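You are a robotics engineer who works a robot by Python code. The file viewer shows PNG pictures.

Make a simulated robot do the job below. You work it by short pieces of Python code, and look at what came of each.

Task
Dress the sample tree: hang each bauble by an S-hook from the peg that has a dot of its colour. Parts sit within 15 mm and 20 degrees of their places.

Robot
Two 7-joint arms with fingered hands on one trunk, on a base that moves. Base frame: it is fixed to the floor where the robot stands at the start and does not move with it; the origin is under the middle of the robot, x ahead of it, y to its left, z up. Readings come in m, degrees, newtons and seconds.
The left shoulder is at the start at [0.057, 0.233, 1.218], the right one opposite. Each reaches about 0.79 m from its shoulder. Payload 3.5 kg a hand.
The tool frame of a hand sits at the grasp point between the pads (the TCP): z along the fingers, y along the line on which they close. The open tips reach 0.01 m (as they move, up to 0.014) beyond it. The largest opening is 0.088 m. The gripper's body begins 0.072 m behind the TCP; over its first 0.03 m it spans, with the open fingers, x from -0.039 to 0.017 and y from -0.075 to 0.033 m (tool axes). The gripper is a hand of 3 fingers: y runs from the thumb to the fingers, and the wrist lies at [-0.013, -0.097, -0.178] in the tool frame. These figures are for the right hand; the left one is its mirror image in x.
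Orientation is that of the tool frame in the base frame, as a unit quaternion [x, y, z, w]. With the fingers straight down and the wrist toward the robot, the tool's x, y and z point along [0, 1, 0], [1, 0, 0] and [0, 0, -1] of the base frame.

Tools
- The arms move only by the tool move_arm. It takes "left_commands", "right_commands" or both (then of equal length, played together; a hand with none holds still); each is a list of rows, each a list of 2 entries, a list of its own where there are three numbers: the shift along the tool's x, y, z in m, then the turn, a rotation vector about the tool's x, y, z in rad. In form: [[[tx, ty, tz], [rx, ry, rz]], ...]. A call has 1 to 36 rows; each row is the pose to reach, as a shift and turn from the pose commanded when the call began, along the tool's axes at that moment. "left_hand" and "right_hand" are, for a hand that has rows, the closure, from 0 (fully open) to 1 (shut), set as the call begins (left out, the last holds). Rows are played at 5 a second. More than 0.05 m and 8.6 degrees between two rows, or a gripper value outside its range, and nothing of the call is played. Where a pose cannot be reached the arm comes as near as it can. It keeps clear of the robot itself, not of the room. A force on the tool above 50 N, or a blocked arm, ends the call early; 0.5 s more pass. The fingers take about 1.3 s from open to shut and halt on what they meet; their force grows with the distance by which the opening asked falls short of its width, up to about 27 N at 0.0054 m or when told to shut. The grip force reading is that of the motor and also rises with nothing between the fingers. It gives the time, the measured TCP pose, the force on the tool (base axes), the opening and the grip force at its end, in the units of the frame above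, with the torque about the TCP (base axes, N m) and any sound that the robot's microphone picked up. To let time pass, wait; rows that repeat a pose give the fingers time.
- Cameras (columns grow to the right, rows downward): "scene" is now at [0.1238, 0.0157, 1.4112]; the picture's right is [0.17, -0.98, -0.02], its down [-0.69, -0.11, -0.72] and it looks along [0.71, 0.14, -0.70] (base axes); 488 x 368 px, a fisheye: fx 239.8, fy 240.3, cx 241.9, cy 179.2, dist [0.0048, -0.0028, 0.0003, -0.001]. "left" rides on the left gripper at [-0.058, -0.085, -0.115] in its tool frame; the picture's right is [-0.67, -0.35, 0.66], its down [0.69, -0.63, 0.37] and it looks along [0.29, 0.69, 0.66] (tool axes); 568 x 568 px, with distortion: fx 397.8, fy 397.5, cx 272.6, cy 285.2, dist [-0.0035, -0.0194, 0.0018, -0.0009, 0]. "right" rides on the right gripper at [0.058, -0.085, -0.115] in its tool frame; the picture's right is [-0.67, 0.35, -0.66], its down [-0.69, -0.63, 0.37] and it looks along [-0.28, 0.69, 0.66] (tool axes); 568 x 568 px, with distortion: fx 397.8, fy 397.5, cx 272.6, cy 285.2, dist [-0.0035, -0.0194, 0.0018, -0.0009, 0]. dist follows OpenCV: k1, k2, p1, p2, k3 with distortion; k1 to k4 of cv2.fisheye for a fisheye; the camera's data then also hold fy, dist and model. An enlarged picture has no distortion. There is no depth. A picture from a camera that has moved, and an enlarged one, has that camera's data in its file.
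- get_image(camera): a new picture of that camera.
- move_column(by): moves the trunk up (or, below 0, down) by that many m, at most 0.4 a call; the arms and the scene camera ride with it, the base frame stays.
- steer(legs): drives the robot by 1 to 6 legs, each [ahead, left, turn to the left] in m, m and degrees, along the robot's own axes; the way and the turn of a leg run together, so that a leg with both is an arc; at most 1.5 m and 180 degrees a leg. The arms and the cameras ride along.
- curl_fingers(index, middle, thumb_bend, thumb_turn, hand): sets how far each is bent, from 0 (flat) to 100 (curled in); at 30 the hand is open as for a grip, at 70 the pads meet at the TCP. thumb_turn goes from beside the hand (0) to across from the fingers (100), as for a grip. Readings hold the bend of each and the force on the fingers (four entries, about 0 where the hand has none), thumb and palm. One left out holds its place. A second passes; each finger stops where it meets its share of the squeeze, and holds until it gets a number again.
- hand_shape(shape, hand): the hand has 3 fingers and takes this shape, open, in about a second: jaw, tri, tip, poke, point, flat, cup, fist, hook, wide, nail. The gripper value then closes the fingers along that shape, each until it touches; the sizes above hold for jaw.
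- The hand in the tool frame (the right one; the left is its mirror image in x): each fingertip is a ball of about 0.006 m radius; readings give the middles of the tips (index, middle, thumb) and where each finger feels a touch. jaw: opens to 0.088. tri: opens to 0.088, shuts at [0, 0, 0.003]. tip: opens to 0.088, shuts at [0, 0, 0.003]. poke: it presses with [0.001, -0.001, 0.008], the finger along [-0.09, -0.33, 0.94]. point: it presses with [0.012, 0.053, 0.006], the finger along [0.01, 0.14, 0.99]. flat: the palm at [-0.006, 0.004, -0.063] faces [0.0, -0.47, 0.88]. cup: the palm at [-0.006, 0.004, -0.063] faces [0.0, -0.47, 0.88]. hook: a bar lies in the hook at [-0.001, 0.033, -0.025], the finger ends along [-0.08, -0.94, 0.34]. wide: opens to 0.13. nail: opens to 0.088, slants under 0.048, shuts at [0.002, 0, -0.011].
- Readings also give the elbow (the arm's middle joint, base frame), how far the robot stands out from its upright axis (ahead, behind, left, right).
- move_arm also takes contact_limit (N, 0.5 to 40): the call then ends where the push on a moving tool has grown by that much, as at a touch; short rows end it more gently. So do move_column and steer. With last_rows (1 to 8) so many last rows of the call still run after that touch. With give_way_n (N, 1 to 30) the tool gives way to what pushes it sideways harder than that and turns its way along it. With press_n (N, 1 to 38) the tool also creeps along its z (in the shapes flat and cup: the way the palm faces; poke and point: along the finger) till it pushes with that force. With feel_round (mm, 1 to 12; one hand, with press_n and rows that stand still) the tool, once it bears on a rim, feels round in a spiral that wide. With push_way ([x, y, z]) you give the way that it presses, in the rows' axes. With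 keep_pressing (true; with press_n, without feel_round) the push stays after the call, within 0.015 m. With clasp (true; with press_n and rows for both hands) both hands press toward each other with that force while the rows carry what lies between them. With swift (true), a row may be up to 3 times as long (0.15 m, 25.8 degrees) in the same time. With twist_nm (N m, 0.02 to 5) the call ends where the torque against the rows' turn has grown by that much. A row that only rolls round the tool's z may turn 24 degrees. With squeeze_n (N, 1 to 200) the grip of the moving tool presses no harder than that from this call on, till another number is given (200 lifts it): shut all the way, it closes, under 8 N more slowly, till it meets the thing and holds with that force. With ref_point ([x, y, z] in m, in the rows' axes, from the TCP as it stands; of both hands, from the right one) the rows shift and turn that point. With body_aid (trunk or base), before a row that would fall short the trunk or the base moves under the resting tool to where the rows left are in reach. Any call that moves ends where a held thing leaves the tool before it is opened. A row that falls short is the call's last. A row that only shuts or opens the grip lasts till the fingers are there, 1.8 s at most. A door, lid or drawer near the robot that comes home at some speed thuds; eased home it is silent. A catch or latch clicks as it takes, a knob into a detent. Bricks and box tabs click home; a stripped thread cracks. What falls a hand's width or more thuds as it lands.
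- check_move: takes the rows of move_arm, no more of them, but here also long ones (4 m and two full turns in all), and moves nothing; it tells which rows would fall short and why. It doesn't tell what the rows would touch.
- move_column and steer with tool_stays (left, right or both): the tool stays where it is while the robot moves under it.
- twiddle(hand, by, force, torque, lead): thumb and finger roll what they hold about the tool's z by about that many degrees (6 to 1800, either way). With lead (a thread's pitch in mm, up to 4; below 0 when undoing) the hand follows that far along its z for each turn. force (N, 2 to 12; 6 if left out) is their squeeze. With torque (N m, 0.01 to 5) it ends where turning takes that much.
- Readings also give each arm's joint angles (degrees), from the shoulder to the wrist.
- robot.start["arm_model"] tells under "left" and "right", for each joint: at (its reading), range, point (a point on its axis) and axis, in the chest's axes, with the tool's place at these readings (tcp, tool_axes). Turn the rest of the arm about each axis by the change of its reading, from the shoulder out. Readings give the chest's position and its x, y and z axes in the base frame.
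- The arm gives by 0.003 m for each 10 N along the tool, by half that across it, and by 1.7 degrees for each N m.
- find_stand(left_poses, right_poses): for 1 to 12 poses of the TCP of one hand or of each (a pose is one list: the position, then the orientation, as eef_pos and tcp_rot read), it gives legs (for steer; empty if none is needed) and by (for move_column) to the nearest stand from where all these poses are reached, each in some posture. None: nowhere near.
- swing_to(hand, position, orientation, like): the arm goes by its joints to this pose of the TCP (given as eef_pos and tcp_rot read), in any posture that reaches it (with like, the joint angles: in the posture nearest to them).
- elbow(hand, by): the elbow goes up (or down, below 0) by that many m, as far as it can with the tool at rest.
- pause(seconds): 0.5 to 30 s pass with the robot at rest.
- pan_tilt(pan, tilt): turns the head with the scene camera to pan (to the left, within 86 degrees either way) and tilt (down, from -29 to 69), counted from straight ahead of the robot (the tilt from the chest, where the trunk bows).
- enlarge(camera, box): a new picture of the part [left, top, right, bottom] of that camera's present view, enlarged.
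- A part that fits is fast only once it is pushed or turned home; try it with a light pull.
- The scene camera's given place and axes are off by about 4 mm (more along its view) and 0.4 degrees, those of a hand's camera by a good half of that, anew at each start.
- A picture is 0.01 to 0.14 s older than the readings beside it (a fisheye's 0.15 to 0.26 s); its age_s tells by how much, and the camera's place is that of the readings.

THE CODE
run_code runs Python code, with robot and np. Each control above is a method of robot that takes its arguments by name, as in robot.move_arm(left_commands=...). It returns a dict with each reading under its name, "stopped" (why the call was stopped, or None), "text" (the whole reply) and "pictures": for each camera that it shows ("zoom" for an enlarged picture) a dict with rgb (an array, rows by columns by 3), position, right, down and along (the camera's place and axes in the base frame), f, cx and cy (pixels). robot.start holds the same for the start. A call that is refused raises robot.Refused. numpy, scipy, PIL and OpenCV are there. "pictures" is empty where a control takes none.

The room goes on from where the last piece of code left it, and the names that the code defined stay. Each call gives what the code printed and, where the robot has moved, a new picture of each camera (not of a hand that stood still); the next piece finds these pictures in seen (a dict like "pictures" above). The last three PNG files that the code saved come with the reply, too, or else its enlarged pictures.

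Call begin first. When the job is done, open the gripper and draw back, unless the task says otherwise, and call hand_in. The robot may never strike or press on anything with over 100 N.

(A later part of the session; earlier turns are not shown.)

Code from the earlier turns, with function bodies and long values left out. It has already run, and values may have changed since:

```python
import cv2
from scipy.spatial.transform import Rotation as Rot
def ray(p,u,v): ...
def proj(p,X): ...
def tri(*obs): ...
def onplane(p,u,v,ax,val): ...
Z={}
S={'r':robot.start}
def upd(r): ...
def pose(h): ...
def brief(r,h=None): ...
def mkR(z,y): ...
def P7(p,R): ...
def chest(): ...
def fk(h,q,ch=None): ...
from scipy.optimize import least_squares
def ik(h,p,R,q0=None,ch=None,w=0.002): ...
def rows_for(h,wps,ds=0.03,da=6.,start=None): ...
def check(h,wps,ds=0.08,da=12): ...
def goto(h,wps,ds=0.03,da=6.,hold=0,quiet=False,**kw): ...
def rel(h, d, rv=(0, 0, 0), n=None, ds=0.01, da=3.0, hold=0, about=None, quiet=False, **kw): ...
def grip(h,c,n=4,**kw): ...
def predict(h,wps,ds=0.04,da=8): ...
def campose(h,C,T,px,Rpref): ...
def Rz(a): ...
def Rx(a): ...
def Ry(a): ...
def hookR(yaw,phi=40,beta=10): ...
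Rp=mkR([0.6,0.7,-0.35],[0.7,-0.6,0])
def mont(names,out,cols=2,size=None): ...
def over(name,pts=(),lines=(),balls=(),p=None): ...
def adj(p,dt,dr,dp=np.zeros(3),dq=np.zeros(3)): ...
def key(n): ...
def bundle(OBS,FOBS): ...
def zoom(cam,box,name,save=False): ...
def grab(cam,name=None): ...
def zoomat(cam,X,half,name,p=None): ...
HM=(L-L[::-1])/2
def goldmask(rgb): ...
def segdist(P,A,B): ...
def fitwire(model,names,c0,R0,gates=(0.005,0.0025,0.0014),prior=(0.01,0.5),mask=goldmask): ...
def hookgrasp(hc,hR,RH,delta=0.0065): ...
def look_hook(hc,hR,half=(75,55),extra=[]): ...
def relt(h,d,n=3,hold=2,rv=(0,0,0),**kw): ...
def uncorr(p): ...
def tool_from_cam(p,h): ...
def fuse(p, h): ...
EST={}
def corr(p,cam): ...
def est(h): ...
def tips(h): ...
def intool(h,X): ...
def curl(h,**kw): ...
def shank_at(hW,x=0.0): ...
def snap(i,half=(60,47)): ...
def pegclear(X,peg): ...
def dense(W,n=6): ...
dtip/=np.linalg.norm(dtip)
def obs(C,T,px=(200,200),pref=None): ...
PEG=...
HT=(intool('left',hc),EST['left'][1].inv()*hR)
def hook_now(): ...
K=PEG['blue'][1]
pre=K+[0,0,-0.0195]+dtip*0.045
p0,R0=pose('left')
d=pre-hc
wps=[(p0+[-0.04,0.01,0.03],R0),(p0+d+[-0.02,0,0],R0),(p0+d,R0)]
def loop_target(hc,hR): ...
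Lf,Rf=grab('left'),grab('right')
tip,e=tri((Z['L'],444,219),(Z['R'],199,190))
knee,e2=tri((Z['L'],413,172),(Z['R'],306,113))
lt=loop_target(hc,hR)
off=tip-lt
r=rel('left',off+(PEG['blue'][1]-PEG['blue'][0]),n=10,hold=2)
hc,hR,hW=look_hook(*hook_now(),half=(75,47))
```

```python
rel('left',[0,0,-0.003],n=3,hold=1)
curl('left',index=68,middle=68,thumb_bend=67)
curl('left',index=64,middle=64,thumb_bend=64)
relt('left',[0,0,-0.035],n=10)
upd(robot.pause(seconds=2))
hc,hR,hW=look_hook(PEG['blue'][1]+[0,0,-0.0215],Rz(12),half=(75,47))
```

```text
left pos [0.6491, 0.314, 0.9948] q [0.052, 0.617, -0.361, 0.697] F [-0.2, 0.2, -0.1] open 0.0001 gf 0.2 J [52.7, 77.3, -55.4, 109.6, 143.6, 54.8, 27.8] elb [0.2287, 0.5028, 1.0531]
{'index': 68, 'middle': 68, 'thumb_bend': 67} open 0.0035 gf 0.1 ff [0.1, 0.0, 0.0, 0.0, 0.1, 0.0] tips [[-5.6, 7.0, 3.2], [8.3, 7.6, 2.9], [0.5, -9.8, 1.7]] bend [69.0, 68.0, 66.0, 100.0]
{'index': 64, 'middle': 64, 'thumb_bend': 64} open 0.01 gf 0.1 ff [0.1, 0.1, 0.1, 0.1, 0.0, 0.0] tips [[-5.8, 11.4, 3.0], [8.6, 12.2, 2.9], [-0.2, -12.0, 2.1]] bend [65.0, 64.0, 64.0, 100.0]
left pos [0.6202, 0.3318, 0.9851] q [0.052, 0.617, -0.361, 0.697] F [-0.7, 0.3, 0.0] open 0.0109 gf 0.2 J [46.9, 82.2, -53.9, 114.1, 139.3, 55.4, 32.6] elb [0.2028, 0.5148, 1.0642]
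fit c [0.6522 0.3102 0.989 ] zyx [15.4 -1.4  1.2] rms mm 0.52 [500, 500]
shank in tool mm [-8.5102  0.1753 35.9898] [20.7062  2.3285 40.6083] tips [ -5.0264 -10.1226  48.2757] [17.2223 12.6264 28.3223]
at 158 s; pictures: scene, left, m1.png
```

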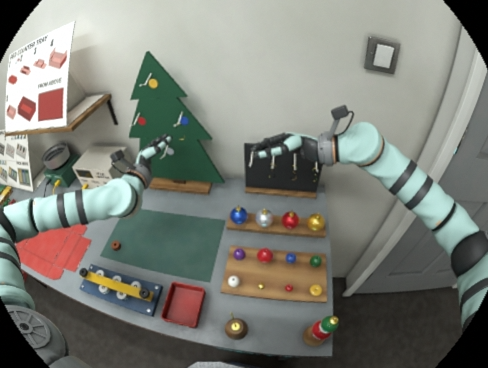

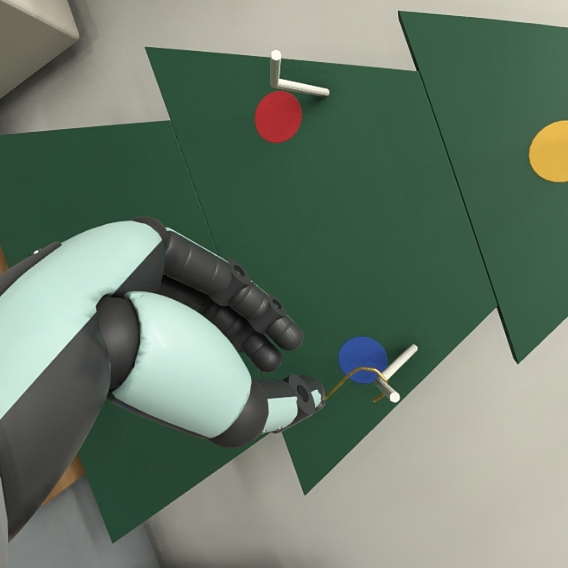

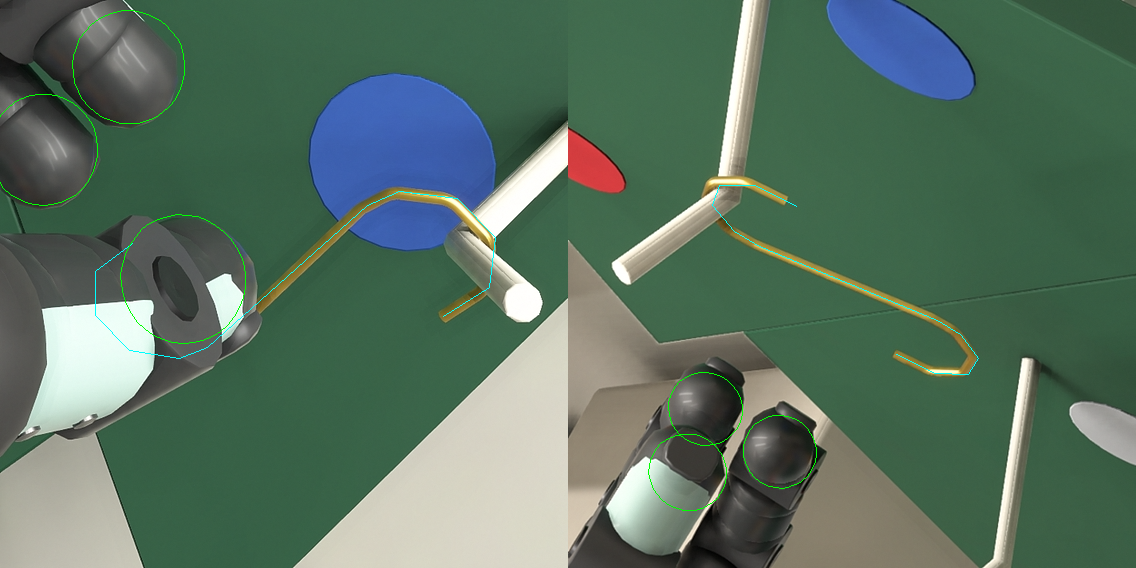

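```python
HK={'blue':(hc,hR)}
def baubleR(az,pitch):
    z=Rz(az).apply([np.cos(np.radians(pitch)),0,-np.sin(np.radians(pitch))]);return mkR(z,Rz(az).apply([0,1,0]))
RB=baubleR(-40.5,33);print(RB.as_matrix().T)
obs([0.62,-0.17,1.02],[0.585,0.135,0.78],px=(170,220))
B0=np.array([0.583,0.134,0.772])
p0,R0=pose('left')
wps=[(p0+[-0.05,0,0],R0),(np.array([0.54,0.22,0.90]),RB),(B0-RB.apply([0,0,0.085])+[0,0,0.02],RB)]
print(check('left',wps));predict('left',wps,ds=0.05,da=12)
```

```text
[[-0.4141  0.3537 -0.8387]
 [ 0.6494  0.7604  0.    ]
 [ 0.6377 -0.5447 -0.5446]]
right pos [0.5647, -0.0881, 0.9014] q [-0.574, -0.487, 0.001, 0.658] F [1.0, -0.4, -0.8] open 0.0076 gf 0.1 J [75.0, 46.5, -60.7, 61.2, -71.7, 86.9, -162.1] elb [0.3523, -0.3728, 1.0281]
 err mm [ 1.4935 -0.7956 -1.3399] deg 0.32
every row is in reach
left fingertips at the last pose, as now bent (base frame): [[0.54, 0.187, 0.842], [0.535, 0.192, 0.83], [0.521, 0.171, 0.838]]
[ 44.  85. -54. 119. 137.  58.  34.] e0.00 elb [0.189 0.522 1.07 ] wr [0.394 0.347 0.969]
[ 41.  88. -53. 124. 134.  62.  35.] e0.00 elb [0.175 0.528 1.081] wr [0.369 0.347 0.969]
[ 44.  88. -57. 126. 139.  62.  22.] e0.00 elb [0.181 0.526 1.083] wr [0.363 0.334 0.972]
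[ 48.  87. -60. 128. 146.  63.   8.] e0.00 elb [0.19  0.523 1.084] wr [0.359 0.318 0.975]
[ 53.  85. -64. 130. 152.  67.  -7.] e0.00 elb [0.204 0.518 1.082] wr [0.357 0.298 0.98 ]
[ 58.  82. -68. 132. 157.  73. -22.] e0.00 elb [0.222 0.51  1.079] wr [0.357 0.275 0.983]
[ 63.  78. -73. 132. 160.  80. -36.] e0.00 elb [0.245 0.497 1.074] wr [0.358 0.248 0.986]
[ 61.  72. -75. 130. 153.  85. -37.] e0.00 elb [0.259 0.484 1.046] wr [0.353 0.228 0.955]
[ 59.  66. -77. 128. 147.  88. -37.] e0.00 elb [0.269 0.468 1.017] wr [0.347 0.208 0.925]
at 161 s; pictures: scene, right
```

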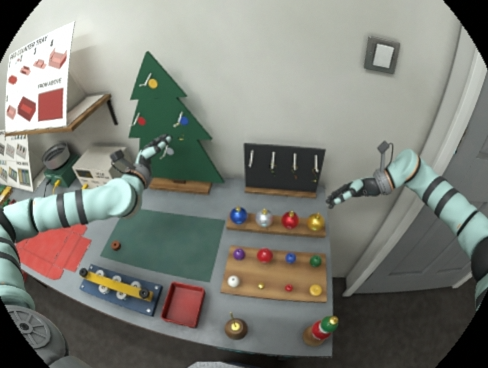

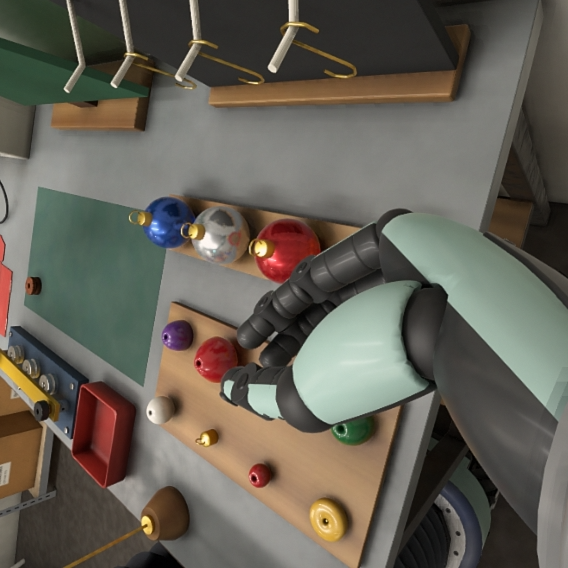

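```python
wps=[(p0+[-0.05,0,0],R0),(np.array([0.55,0.22,0.90]),RB),(B0-RB.apply([0,0,0.07])+[0,0,0.025],RB)]
r=goto('left',wps,ds=0.02,da=4,hold=2)
r=upd(robot.hand_shape(shape='jaw',hand='left'))
grip('left',0.25,n=5)
zoomat('left',B0+[0,0,0.008],90,'L');zoomat('right',B0+[0,0,0.008],48,'R');mont(['L','R'],'m1')
```

```text
left pos [0.5382, 0.173, 0.8361] q [0.307, 0.824, -0.164, 0.447] F [1.3, -0.3, 0.0] open 0.0109 gf 0.1 J [60.6, 64.9, -77.2, 126.9, 147.7, 89.1, -37.9] elb [0.2765, 0.4626, 1.0144]
 err mm [-0.1589  0.8729  0.9753] deg 0.36
left open 0.0661 gf 0.1 ff [0.1, 0.0, 0.0, 0.0, 0.0, 0.0] tips [[-0.0047, 0.0387, 0.0044], [0.0093, 0.0392, 0.003], [0.0004, -0.0393, 0.0022]] bend [40.0, 40.0, 40.0, 99.0] None
at 169 s; pictures: scene, left, m1.png
```

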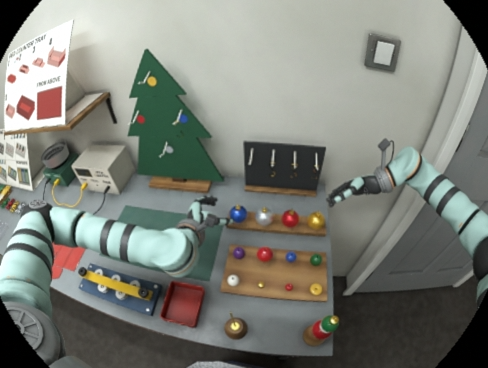

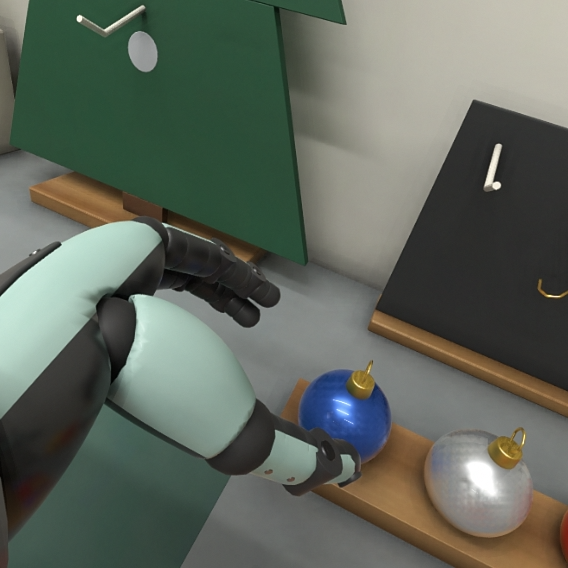

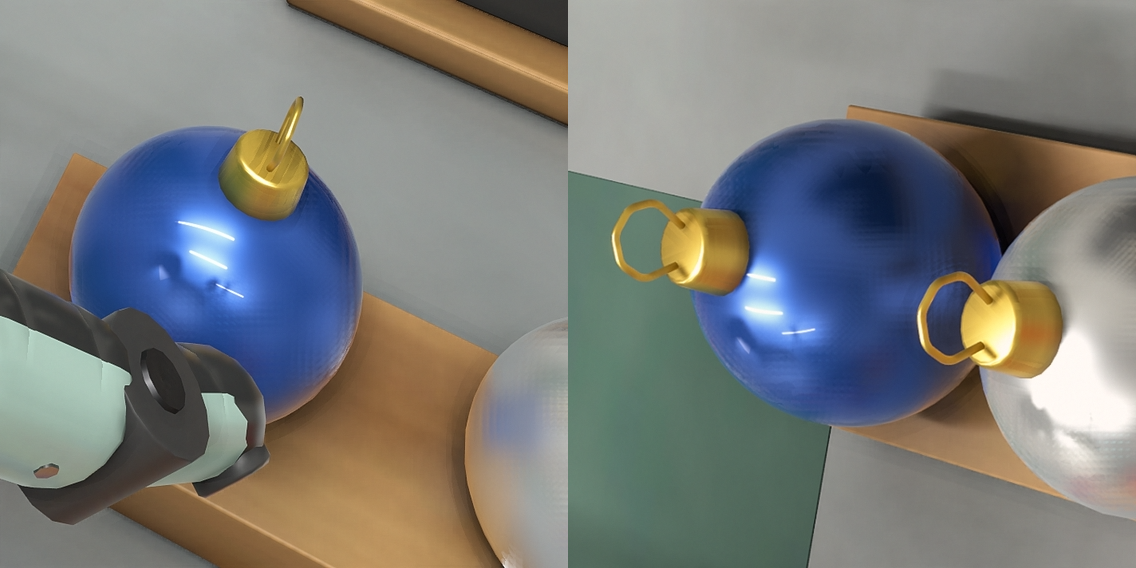

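```python
def fitsphere(obs,c0,r0=0.025,fixr=None):
    rays=[ray(Z[n],u,v) for n,L in obs.items() for u,v in L]
    f=lambda x:np.array([np.linalg.norm(np.cross(x[:3]-o,d))-(fixr or x[3]) for o,d in rays]+[(x[3]-r0)*1e-3])
    s=least_squares(f,np.r_[c0,r0],x_scale=0.001,loss='soft_l1',f_scale=0.0004);print('sphere',s.x,'res mm',np.round(s.fun[:-1]*1000,1));return s.x[:3],s.x[3]
bc,br=fitsphere({'L':[(72,265),(205,126),(362,280),(275,420),(110,165),(335,370)],'R':[(129,240),(270,119),(277,425),(432,255),(167,378),(385,170)]},B0)
nr=Rz(4.5).apply([0,1,0])
for uv in [(118,227),(87,204),(64,209),(49,231),(52,260),(74,278),(110,266)]:
    o,d=ray(Z['R'],*uv);X=o+d*((bc-o)@nr)/(d@nr);print(Rz(-4.5).apply(X-bc)*1000)
print('cap top',Rz(-4.5).apply(tri((Z['L'],274,160),(Z['R'],117,248))[0]-bc)*1000)
```

```text
sphere [0.5832 0.1445 0.7732 0.0247] res mm [-0.2  0.1  0.   0.2  0.4 -0.1 -0.8  0.2 -0.   0.1  0.2 -0.4]
[ 2.8442  0.     31.1393]
[ 5.4102  0.     37.0227]
[ 4.0411  0.     40.7096]
[ 0.4178  0.     42.6021]
[-3.7752  0.     41.3595]
[-5.9196  0.     37.2258]
[-3.2349  0.     31.4334]
cap top [-0.2826 -0.1946 30.9245]
at 169 s; pictures: none, as the robot has not moved
```

```python
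print('stand corner',tri((Z['L'],74,153),(Z['R'],282,105)))
RING=np.array([[2.9,0,31.2],[5.5,0,37.1],[3.9,0,41.0],[0,0,42.6],[-3.9,0,41.0],[-5.5,0,37.1],[-2.9,0,31.2]])/1000
BT=np.array([0.0015,0,-0.003])
tg=bc-RB.apply(BT)
r=goto('left',[(tg-RB.apply([0,0,0.05]),RB),(tg,RB)],ds=0.008,hold=2,contact_limit=4)
def look_b(bc,bR,half=(110,55),hook=None):
    c=bc+bR.apply([0,0,0.012]);zoomat('left',c,half[0],'L');zoomat('right',c,half[1],'R')
    T=tips('left');ls=[bR.apply(RING)+bc]+([hook] if hook is not None else [])
    mont([over(n,lines=ls,balls=[(t,0.006) for t in T]+[(bc,0.025)]) for n in 'LR'],'m1')
look_b(bc,Rz(4.5));print(intool('left',bc)*1000)
```

```text
stand corner (array([0.6086, 0.1787, 0.7541]), array([0.0001, 0.0001]))
left pos [0.5867, 0.1417, 0.7723] q [0.306, 0.823, -0.167, 0.448] F [-0.6, 0.0, -0.2] open 0.0661 gf 0.1 J [59.7, 51.9, -78.8, 107.6, 146.4, 80.5, -32.7] elb [0.2997, 0.4191, 0.972]
 err mm [ 0.9185 -0.6261 -0.5252] deg 0.34
[ 1.6852  0.6769 -3.8094]
at 173 s; pictures: scene, left, m1.png
```

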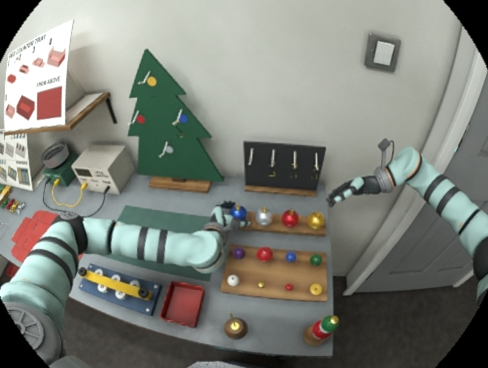

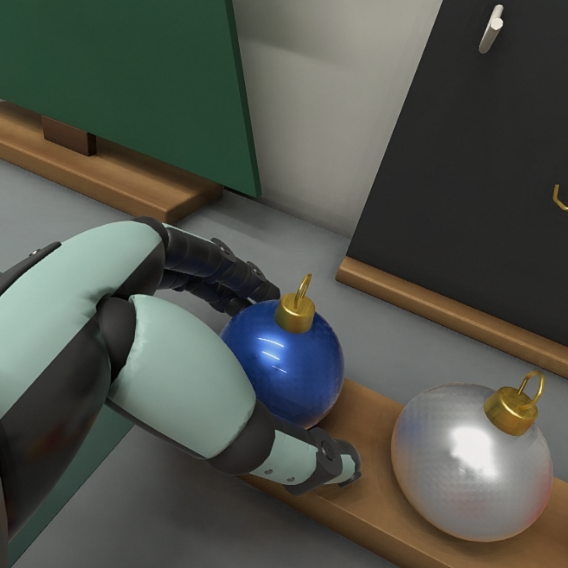

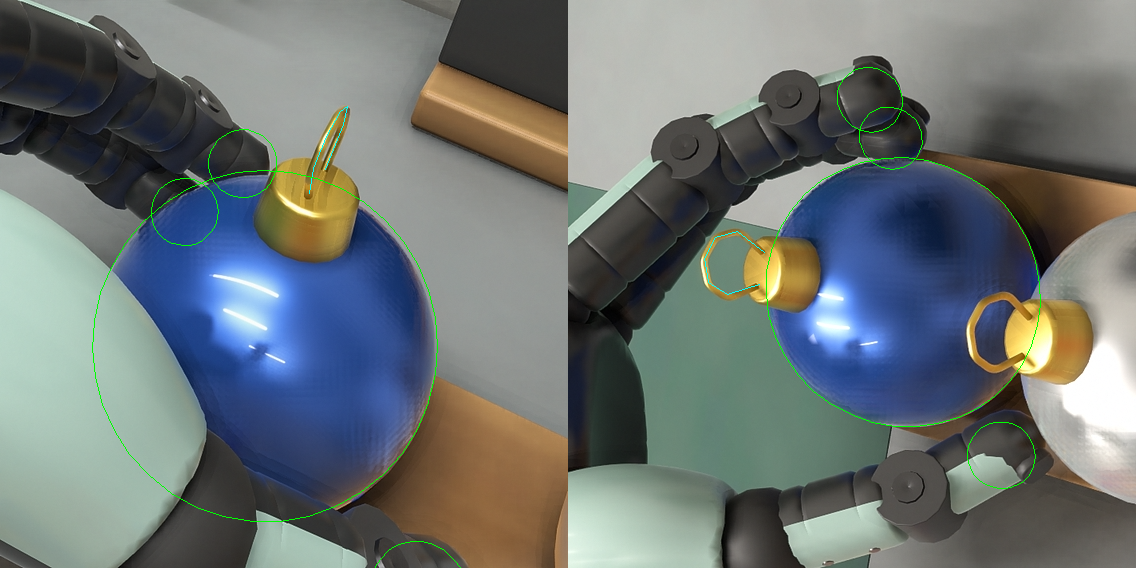

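```python
r=grip('left',1.0,n=12,squeeze_n=4)
print([l for l in r['text'].split('\n') if 'touch' in l or 'sound' in l])
r=grip('left',1.0,n=3)
rel('left',[0,0,0.02],n=5,hold=2)
bc2=bc+[0,0,0.02];look_b(bc2,Rz(4.5));print(S['r']['left_finger forces'],S['r']['left_opening'])
```

```text
left open 0.0419 gf 3.9 ff [2.5, 1.8, 0.0, 0.0, 3.9, 0.0] tips [[-0.0047, 0.0265, 0.003], [0.0094, 0.0258, 0.0027], [0.0, -0.0301, 0.0021]] bend [52.0, 52.0, 50.0, 100.0] None
['left_touch: [[-0.0043, 0.0215, 0.0021], [0.0084, 0.0224, 0.0026], [-0.0002, -0.0245, 0.0012]]']
left open 0.0419 gf 4.0 ff [2.4, 1.8, 0.0, 0.0, 3.9, 0.0] tips [[-0.0047, 0.0265, 0.003], [0.0094, 0.0258, 0.0027], [0.0, -0.0301, 0.0021]] bend [52.0, 52.0, 50.0, 100.0] None
left pos [0.5856, 0.142, 0.7919] q [0.306, 0.823, -0.167, 0.448] F [0.5, -0.7, -0.2] open 0.0419 gf 3.6 J [61.2, 53.8, -77.8, 110.8, 148.4, 82.2, -34.9] elb [0.2984, 0.4239, 0.9809]
[2.3, 1.7, 0.0, 0.0, 3.9, 0.1] 0.0419
at 179 s; pictures: scene, left, m1.png
```

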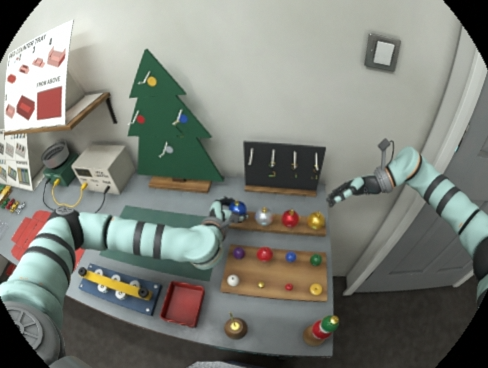

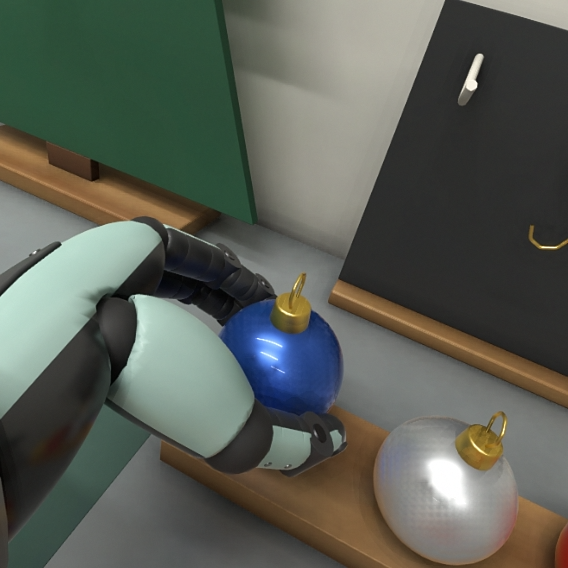

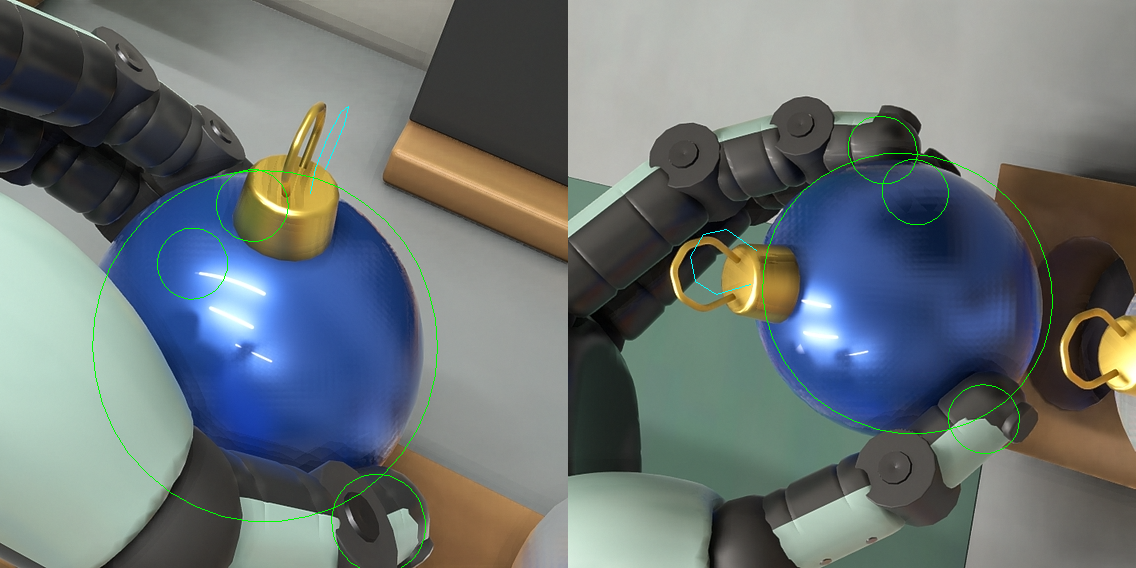

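```python
RC=np.array([0,0,0.0367])
tt=np.linspace(0,2*np.pi,24);CAP=np.concatenate([np.stack([0.0069*np.cos(tt),0.0069*np.sin(tt),0*tt+z],1) for z in (0.023,0.0314)])
def fitring(names,bc,bR,gates=(0.004,0.002,0.0013,0.0013),avoid=None,gold=False,pr=(0.01,0.08)):
    rc=bc+bR.apply(RC);M=RING-RC
    for g in gates:
        masks={}
        for n in names:
            m=goldmask(Z[n]['rgb']).astype(np.uint8);c=rc-bR.apply(RC)
            cv2.fillConvexPoly(m,cv2.convexHull(proj(Z[n],bR.apply(CAP*[1+g*60,1+g*60,1])+c).astype(np.int32)),0)
            sc=Z[n]['f']/((c-Z[n]['position'])@Z[n]['along'])
            if gold: u,v=proj(Z[n],c);cv2.circle(m,(int(u),int(v)),int(0.027*sc),0,-1)
            if avoid is not None: cv2.polylines(m,[proj(Z[n],avoid).astype(np.int32)],False,0,int(0.0028*sc))
            masks[id(Z[n]['rgb'])]=m>0
        import io,contextlib
        buf=io.StringIO()
        with contextlib.redirect_stdout(buf): rc,bR,W=fitwire(M,names,rc,bR,gates=(g,),prior=pr,mask=lambda a:masks[id(a)])
    print('ring',buf.getvalue().strip())
    return rc-bR.apply(RC),bR
def show_b(bc,bR,hook=None):
    ls=[bR.apply(RING)+bc]+([hook] if hook is not None else [])
    mont([over(n,lines=ls,balls=[(bc,0.025)]) for n in 'LR'],'m1')
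def ring_pics(bc,bR,half=(55,47),off=(0,0,0)):
    c=bc+bR.apply(RC)+off;zoomat('left',c,half[0],'L');zoomat('right',c,half[1],'R')
bR=Rz(4.5);bc=bc2+RB.apply([0,0,-0.002])
ring_pics(bc,bR);bc,bR=fitring(['L','R'],bc,bR);print(intool('left',bc)*1000,intool('left',bc+bR.apply(RC))*1000);Z['La']=Z['L']
upd(robot.pause(seconds=5));print(S['r']['left_finger forces'],S['r']['left_opening'])
ring_pics(bc,bR);bc,bR=fitring(['L','R'],bc,bR);print(intool('left',bc)*1000,intool('left',bc+bR.apply(RC))*1000)
show_b(bc,bR)
```

```text
ring fit c [0.5805 0.1467 0.831 ] zyx [ 6.9  3.8 -4.6] rms mm 0.38 [500, 500]
[ 1.5405 -3.8725 -6.0194] [-28.8336  -0.1412 -26.2772]
[2.1, 1.9, 0.1, 0.0, 3.9, 0.0] 0.042
ring fit c [0.5799 0.1471 0.831 ] zyx [ 7.5 -6.7 -5.4] rms mm 0.37 [500, 500]
[-1.0468  0.6215 -2.668 ] [-28.6114  -0.2702 -26.8813]
at 184 s; pictures: scene, m1.png
```

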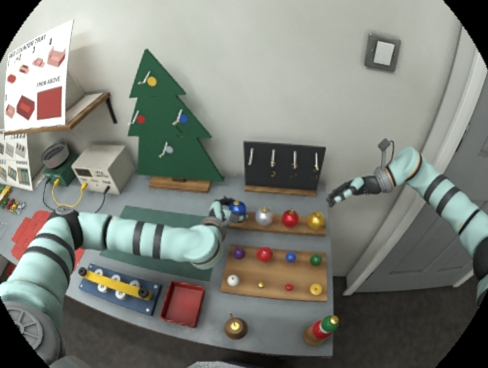

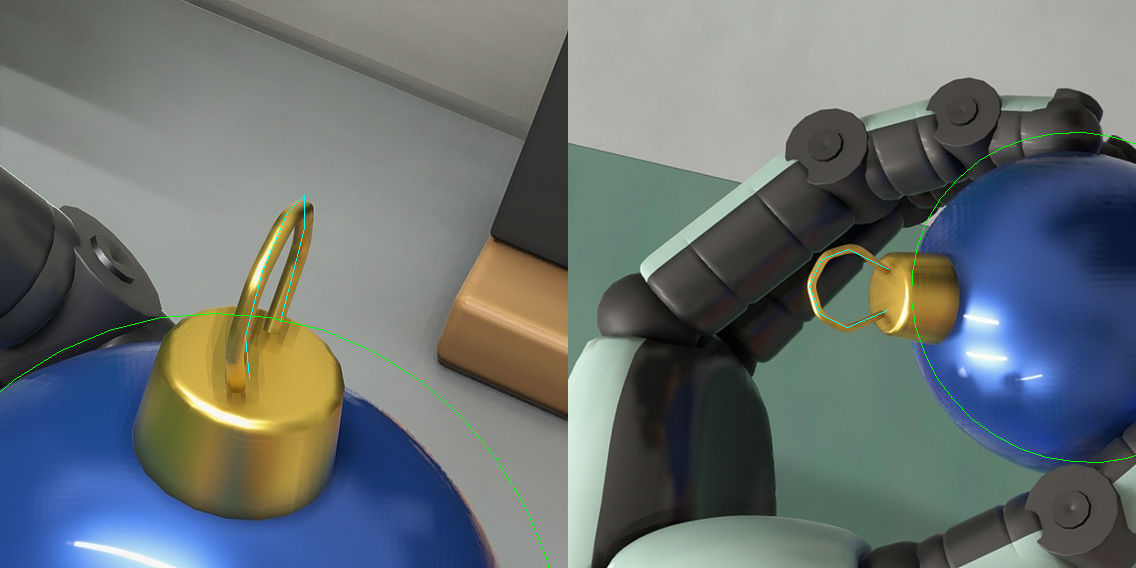

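```python
a,b=[cv2.cvtColor(Z[n]['rgb'],cv2.COLOR_RGB2GRAY).astype(np.float32)[180:520,120:360] for n in ('La','L')];print('creep px',cv2.phaseCorrelate(a,b),Z['La']['cx']-Z['L']['cx'],Z['La']['cy']-Z['L']['cy'])
def set_inhand(rc_t,bc_t,nrm_t):
    az=(rc_t-bc_t)/np.linalg.norm(rc_t-bc_t);return (np.array(rc_t),mkR(az,nrm_t))
BH=set_inhand(np.array([-0.0287,-0.0002,-0.0266]),np.array([0.0015,-0.001,-0.006]),RB.inv().apply(Rz(7).apply([0,1,0])))
def tool_for(rc,bR):
    R=bR*BH[1].inv();return np.array(rc)-R.apply(BH[0]),R
def ring_now():
    p,R=est('left');return p+R.apply(BH[0]),R*BH[1]
def hpt(hk,y,z,x=0): return hk[0]+Rz(hk[1].as_euler('ZYX',degrees=True)[0]).apply([x,y,z])
hk=HK['blue'];YAW=20.
def bRot(al): return Rz(YAW)*Rx(al)
tipw=hk[1].apply(HM[-1])+hk[0];print(tipw)
pre=tipw+bRot(45).apply([0,0.02,0])
p0,R0=pose('left')
pA,RA=tool_for(pre,bRot(45));print(pA,RA.as_matrix().T)
wps=[(p0+[-0.02,0.03,0.05],R0),(np.array([0.57,0.30,0.92]),tool_for(pre,bRot(20))[1]),(pA+[-0.05,0,0],RA)]
print(check('left',wps+[(pA,RA),tool_for(hpt(hk,0,-0.03),bRot(0))]));predict('left',wps,ds=0.05,da=12)
```

```text
creep px ((21.27991838575734, -1.1042737256704243), 0.39932141763192636) -25.700000000000003 2.3000000000000114
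[0.6503 0.3189 0.9725]
[0.6414 0.3571 0.9568] [[-0.6483  0.7074 -0.2815]
 [ 0.5348  0.6863  0.4929]
 [ 0.5419  0.169  -0.8233]]
every row is in reach
left fingertips at the last pose, as now bent (base frame): [[0.674, 0.33, 0.924], [0.667, 0.333, 0.912], [0.646, 0.281, 0.92]]
[ 62.  58. -77. 116. 150.  83. -36.] e0.00 elb [0.295 0.439 0.997] wr [0.394 0.186 0.903]
[ 63.  64. -76. 121. 153.  83. -37.] e0.00 elb [0.286 0.456 1.017] wr [0.384 0.201 0.928]
[ 66.  68. -76. 124. 157.  88. -43.] e0.00 elb [0.282 0.467 1.043] wr [0.386 0.214 0.953]
[ 69.  72. -77. 126. 160.  93. -49.] e0.00 elb [0.276 0.475 1.066] wr [0.389 0.227 0.977]
[ 67.  75. -70. 127. 162.  98. -59.] e0.00 elb [0.263 0.485 1.072] wr [0.394 0.24  0.998]
[ 62.  77. -60. 126. 162. 103. -70.] e0.00 elb [0.25  0.493 1.067] wr [0.399 0.253 1.018]
[ 62.  77. -57. 124. 162. 106. -82.] e0.00 elb [0.25  0.493 1.069] wr [0.411 0.258 1.032]
[ 65.  78. -58. 122. 162. 108. -92.] e0.00 elb [0.253 0.492 1.079] wr [0.423 0.264 1.043]
[  68.   78.  -61.  119.  162.  110. -100.] e0.00 elb [0.256 0.491 1.09 ] wr [0.435 0.27  1.052]
at 184 s; pictures: scene
```

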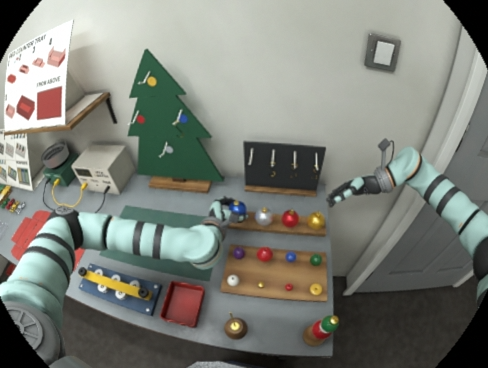

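```python
r=goto('left',wps,ds=0.012,da=3,hold=1);print(r['left_finger forces'],r['left_opening'])
obs([0.58,-0.05,1.08],[0.65,0.33,0.97],px=(190,210))
rc,bR=ring_now()
zoomat('left',(rc+tipw)/2,120,'L');zoomat('right',(rc+tipw)/2,60,'R')
hW=hk[1].apply(HM)+hk[0]
show_b(rc-bR.apply(RC),bR,hW)
```

```text
left pos [0.5898, 0.3582, 0.9575] q [0.347, 0.89, 0.186, 0.231] F [-1.1, 0.2, 0.5] open 0.0418 gf 4.6 J [73.8, 80.2, -67.6, 120.2, 163.8, 109.1, -96.5] elb [0.2529, 0.4924, 1.1097]
 err mm [-1.5639  1.1167  0.7462] deg 0.34
[2.1, 1.8, 0.0, 0.0, 3.7, 0.1] 0.0418
right pos [0.5697, 0.0786, 0.9916] q [-0.433, -0.59, -0.219, 0.645] F [0.2, -0.2, 1.1] open 0.0076 gf 0.0 J [73.8, 31.2, -46.7, 70.1, -68.9, 57.0, -159.2] elb [0.3692, -0.3056, 0.9937]
 err mm [-1.256   2.4662  0.0447] deg 0.53
at 192 s; pictures: scene, right, left, m1.png
```

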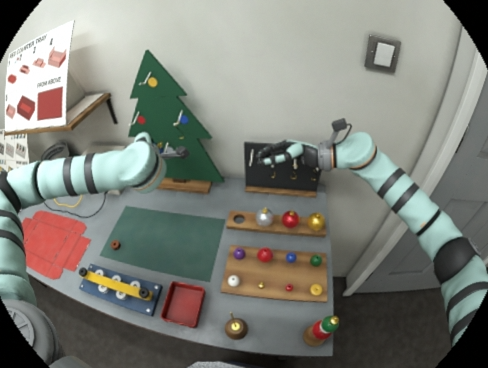

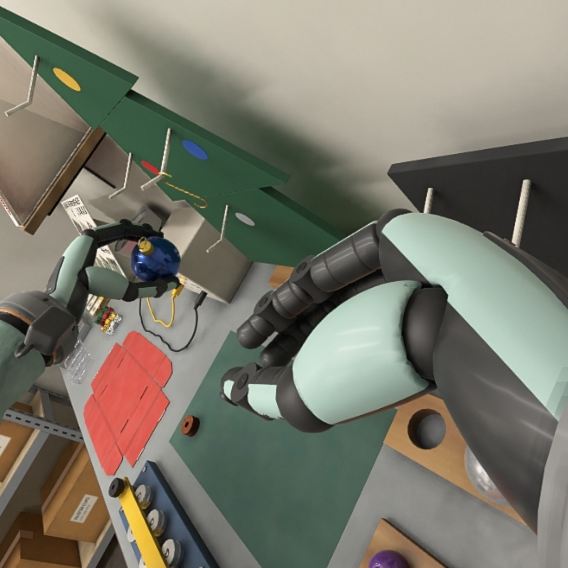

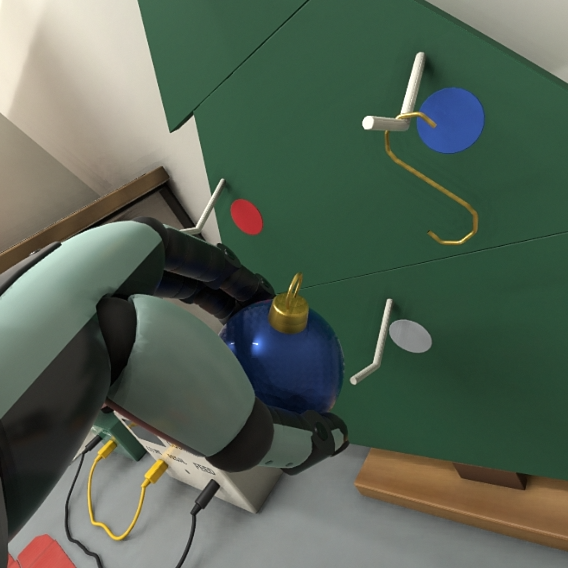

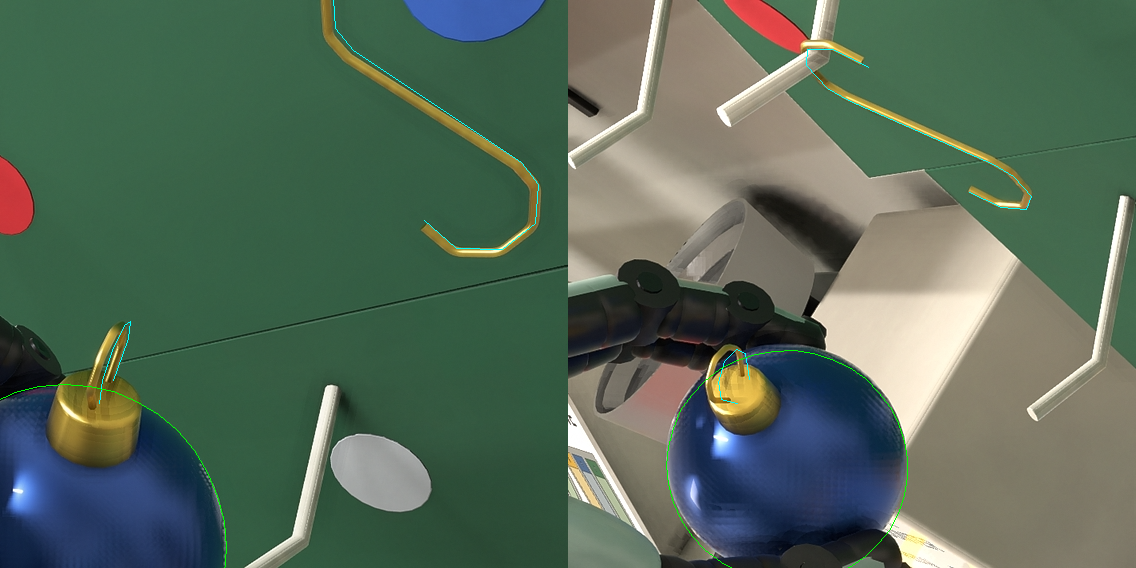

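```python
pq,Rq=campose('right',np.array([0.57,-0.11,1.01]),[0.65,0.33,0.97],(190,210),Rp);print(pq,Rq.as_matrix().T)
obs([0.57,-0.11,1.01],[0.65,0.33,0.97],px=(190,210))
r=goto('left',(pA,RA),ds=0.008,hold=2)
def measure(hk,gold=False,fit_hook=True,half=(85,47),fit_ring=True):
    global BH
    rc,bR=ring_now();c=(rc+hk[0]+[0,0,-0.012])/2
    zoomat('left',c,half[0],'L');zoomat('right',c,half[1],'R')
    bc=rc-bR.apply(RC);hW=hk[1].apply(HM)+hk[0]
    if fit_hook:
        masks={}
        for n in 'LR':
            m=goldmask(Z[n]['rgb']).astype(np.uint8);sc=Z[n]['f']/((bc-Z[n]['position'])@Z[n]['along'])
            cv2.fillConvexPoly(m,cv2.convexHull(proj(Z[n],bR.apply(CAP*[1.3,1.3,1.03])+bc).astype(np.int32)),0)
            cv2.polylines(m,[proj(Z[n],bR.apply(RING)+bc).astype(np.int32)],False,0,int(0.004*sc))
            u,v=proj(Z[n],bc);cv2.circle(m,(int(u),int(v)),int(0.027*sc),0,-1);masks[id(Z[n]['rgb'])]=m>0
        c_,R_,hW=fitwire(HM,['L','R'],hk[0],hk[1],gates=(0.004,0.002,0.0014),mask=lambda a:masks[id(a)]);hk=(c_,R_)
    if fit_ring:
        b2,R2=fitring(['L','R'],bc,bR,gates=(0.002,0.0013),avoid=hW,gold=gold,pr=(0.003,0.01));rc2=b2+R2.apply(RC)
        print('ring moved mm',(rc2-rc)*1000);rc,bR=rc2,R2;BH=(intool('left',rc),EST['left'][1].inv()*bR)
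    print('hook wire in ring frame mm (x across, y along hole, z up):');print(bR.inv().apply(hW[8:]-rc)*1000)
    show_b(rc-bR.apply(RC),bR,hW)
    return hk,rc,bR
hk,rc,bR=measure(hk)
```

```text
[0.5707 0.0285 0.942 ] [[ 0.0313  0.0702  0.997 ]
 [ 0.814   0.577  -0.0662]
 [-0.58    0.8137 -0.0391]]
right hand would fall short: row 2 (row 2: joint 7 at its end (1 is at the shoulder); short by 0.032 m and 6.0 degrees; another posture of the arm reaches the last pose; with body_aid the robot looks for a place from which the rows are in reach)
right fingertips at the last pose, as now bent (base frame): [[0.578, 0.036, 0.946], [0.578, 0.035, 0.932], [0.561, 0.023, 0.942]]
left pos [0.6416, 0.3561, 0.9581] q [0.35, 0.888, 0.188, 0.23] F [0.0, -0.1, 0.0] open 0.042 gf 4.5 J [72.7, 72.6, -62.5, 108.1, 164.4, 103.7, -101.0] elb [0.2814, 0.4735, 1.0848]
 err mm [ 0.2361 -0.9833  1.3462] deg 0.29
fit c [0.6527 0.3112 0.9893] zyx [14.8  0.2 -1.2] rms mm 0.43 [500, 500]
ring fit c [0.6455 0.3292 0.988 ] zyx [20.3 -0.5 44.2] rms mm 0.33 [500, 241]
ring moved mm [-0.162  -1.5913  0.5192]
hook wire in ring frame mm (x across, y along hole, z up):
[[ -0.4604 -33.6115   2.7197]
 [  0.0492 -31.4381  -3.1326]
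 [  0.6763 -25.3616  -5.7452]
 [  1.0346 -18.9702  -3.2998]]
at 195 s; pictures: scene, left, m1.png
```

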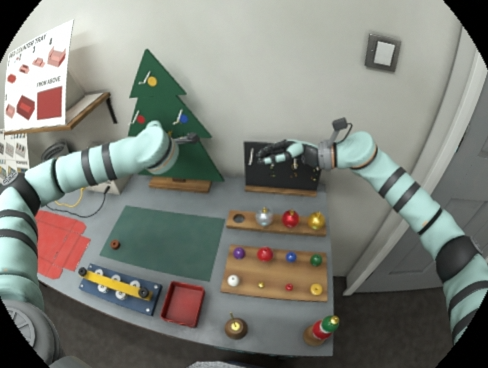

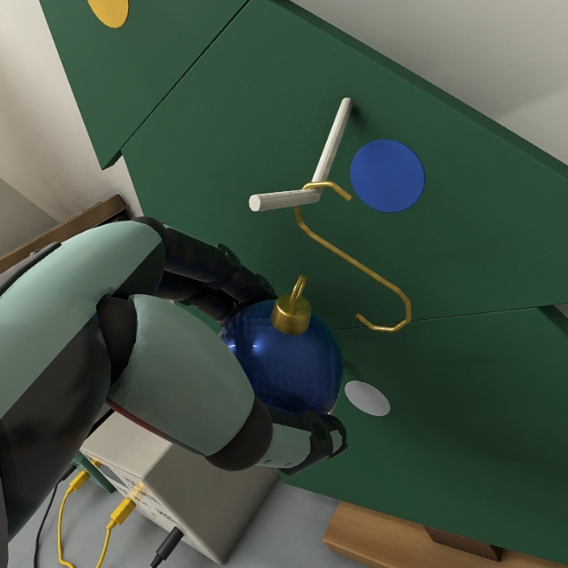

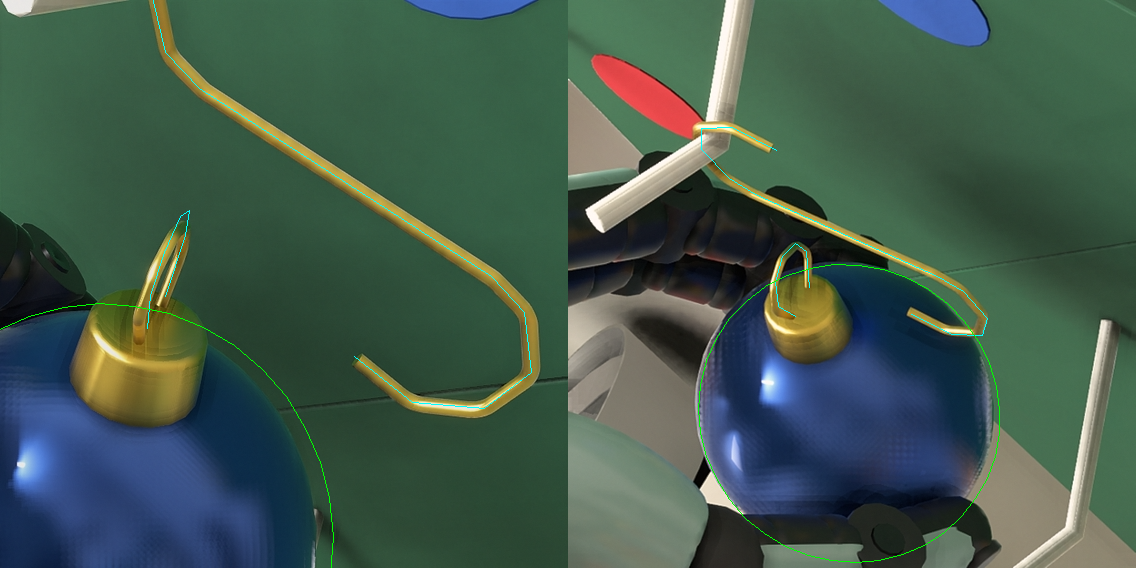

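```python
def fit_manual(bc,bR,kp,outline={},wire=None):
    # kp: list of (picture, model point, u, v); outline: ball outline pixels; wire: pixels on the eyelet's wire
    def f(x):
        R=Rot.from_rotvec(x[3:])*bR;c=bc+x[:3];r=list(x[3:]/0.15)+list(x[:3]/0.01)
        for n,m,u,v in kp:
            sc=Z[n]['f']/((c-Z[n]['position'])@Z[n]['along']);r+=list((proj(Z[n],c+R.apply(m))-[u,v])/sc/0.0003)
        for n,Ls in outline.items():
            for u,v in Ls: o,d=ray(Z[n],u,v);r.append((np.linalg.norm(np.cross(c-o,d))-0.0248)/0.0005)
        for n,Ls in (wire or {}).items():
            sc=Z[n]['f']/((c-Z[n]['position'])@Z[n]['along']);uv=proj(Z[n],c+R.apply(RING));r+=list(segdist(np.array(Ls,float),uv[:-1],uv[1:])/sc/0.0003)
        return np.array(r)
    s=least_squares(f,np.zeros(6),x_scale=[.001]*3+[.03]*3);R=Rot.from_rotvec(s.x[3:])*bR;c=bc+s.x[:3]
    print('ball',c,'zyx',R.as_euler('ZYX',degrees=True).round(1),'res',s.fun[6:].round(1));return c,R
FAR,NEAR,TOP=RING[0],RING[-1],RING[3]
bc,bR=fit_manual(rc-bR.apply(RC),bR,[('L',NEAR,140,340),('L',FAR,163,303),('R',NEAR,221,316),('R',FAR,240,286)],
  outline={'L':[(250,342),(305,440),(317,510),(40,315)],'R':[(128,400),(270,264),(425,410),(385,300)]},wire={'L':[(183,231),(157,262)],'R':[(228,245),(205,290)]})
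rc=bc+bR.apply(RC);BH=(intool('left',rc),EST['left'][1].inv()*bR);print(BH[0]*1000,intool('left',bc)*1000)
hW=hk[1].apply(HM)+hk[0];print(bR.inv().apply(hW[8:]-rc)*1000);show_b(bc,bR,hW)
```

```text
ball [0.6378 0.355  0.962 ] zyx [16.5 -0.2 45.4] res [-0.1 -2.8 -0.5 -1.4  2.2  1.1  0.4  1.6  3.1  0.1 -1.  -1.7  0.9 -1.3 -1.3  1.6  0.4  0.7  1.3  0.2]
[-29.0685  -0.9852 -27.3055] [ 0.5668 -0.5412 -5.6619]
[[  1.6045 -33.8967   4.0878]
 [  1.7471 -31.8277  -1.8225]
 [  1.9435 -25.7854  -4.578 ]
 [  2.0736 -19.3324  -2.2757]]
at 195 s; pictures: m1.png
```

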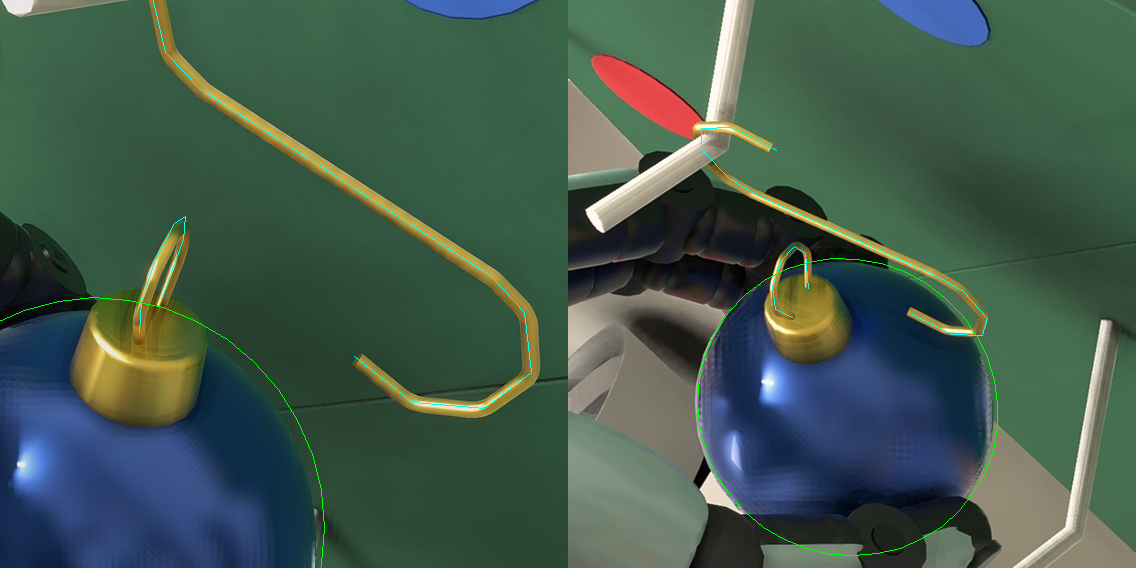

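```python
def ring_to(target_pt,in_ring,rc,bR,rv=(0,0,0),**kw):
    # move so that world point target_pt lies at in_ring (ring frame), after turning by rv (deg, base axes) about the ring's centre
    Q=Rot.from_rotvec(np.radians(rv));d=np.array(target_pt)-(Q*bR).apply(np.array(in_ring)/1000.)-rc
    c=pose('left')[0]+(rc-EST['left'][0])
    return rel('left',d,rv=rv,about=c,**kw)
ring_to(hW[-1],[0,-4,0.8],rc,bR,ds=0.003,hold=2)
hk2,rc,bR=measure(hk,fit_ring=False,half=(60,47))
```

```text
left pos [0.647, 0.3489, 0.9444] q [0.35, 0.888, 0.188, 0.23] F [-0.6, -0.1, 0.2] open 0.0421 gf 3.9 J [64.2, 66.7, -51.7, 106.1, 157.7, 106.0, -107.9] elb [0.2854, 0.4606, 1.0429]
fit c [0.6529 0.3124 0.989 ] zyx [15.5  0.2 -1.8] rms mm 0.45 [500, 500]
hook wire in ring frame mm (x across, y along hole, z up):
[[ -0.3063 -18.5176   6.6455]
 [ -0.2348 -16.4983   0.7167]
 [ -0.1114 -10.4784  -2.0918]
 [ -0.0105  -4.0051   0.1542]]
at 197 s; pictures: scene, left, m1.png
```

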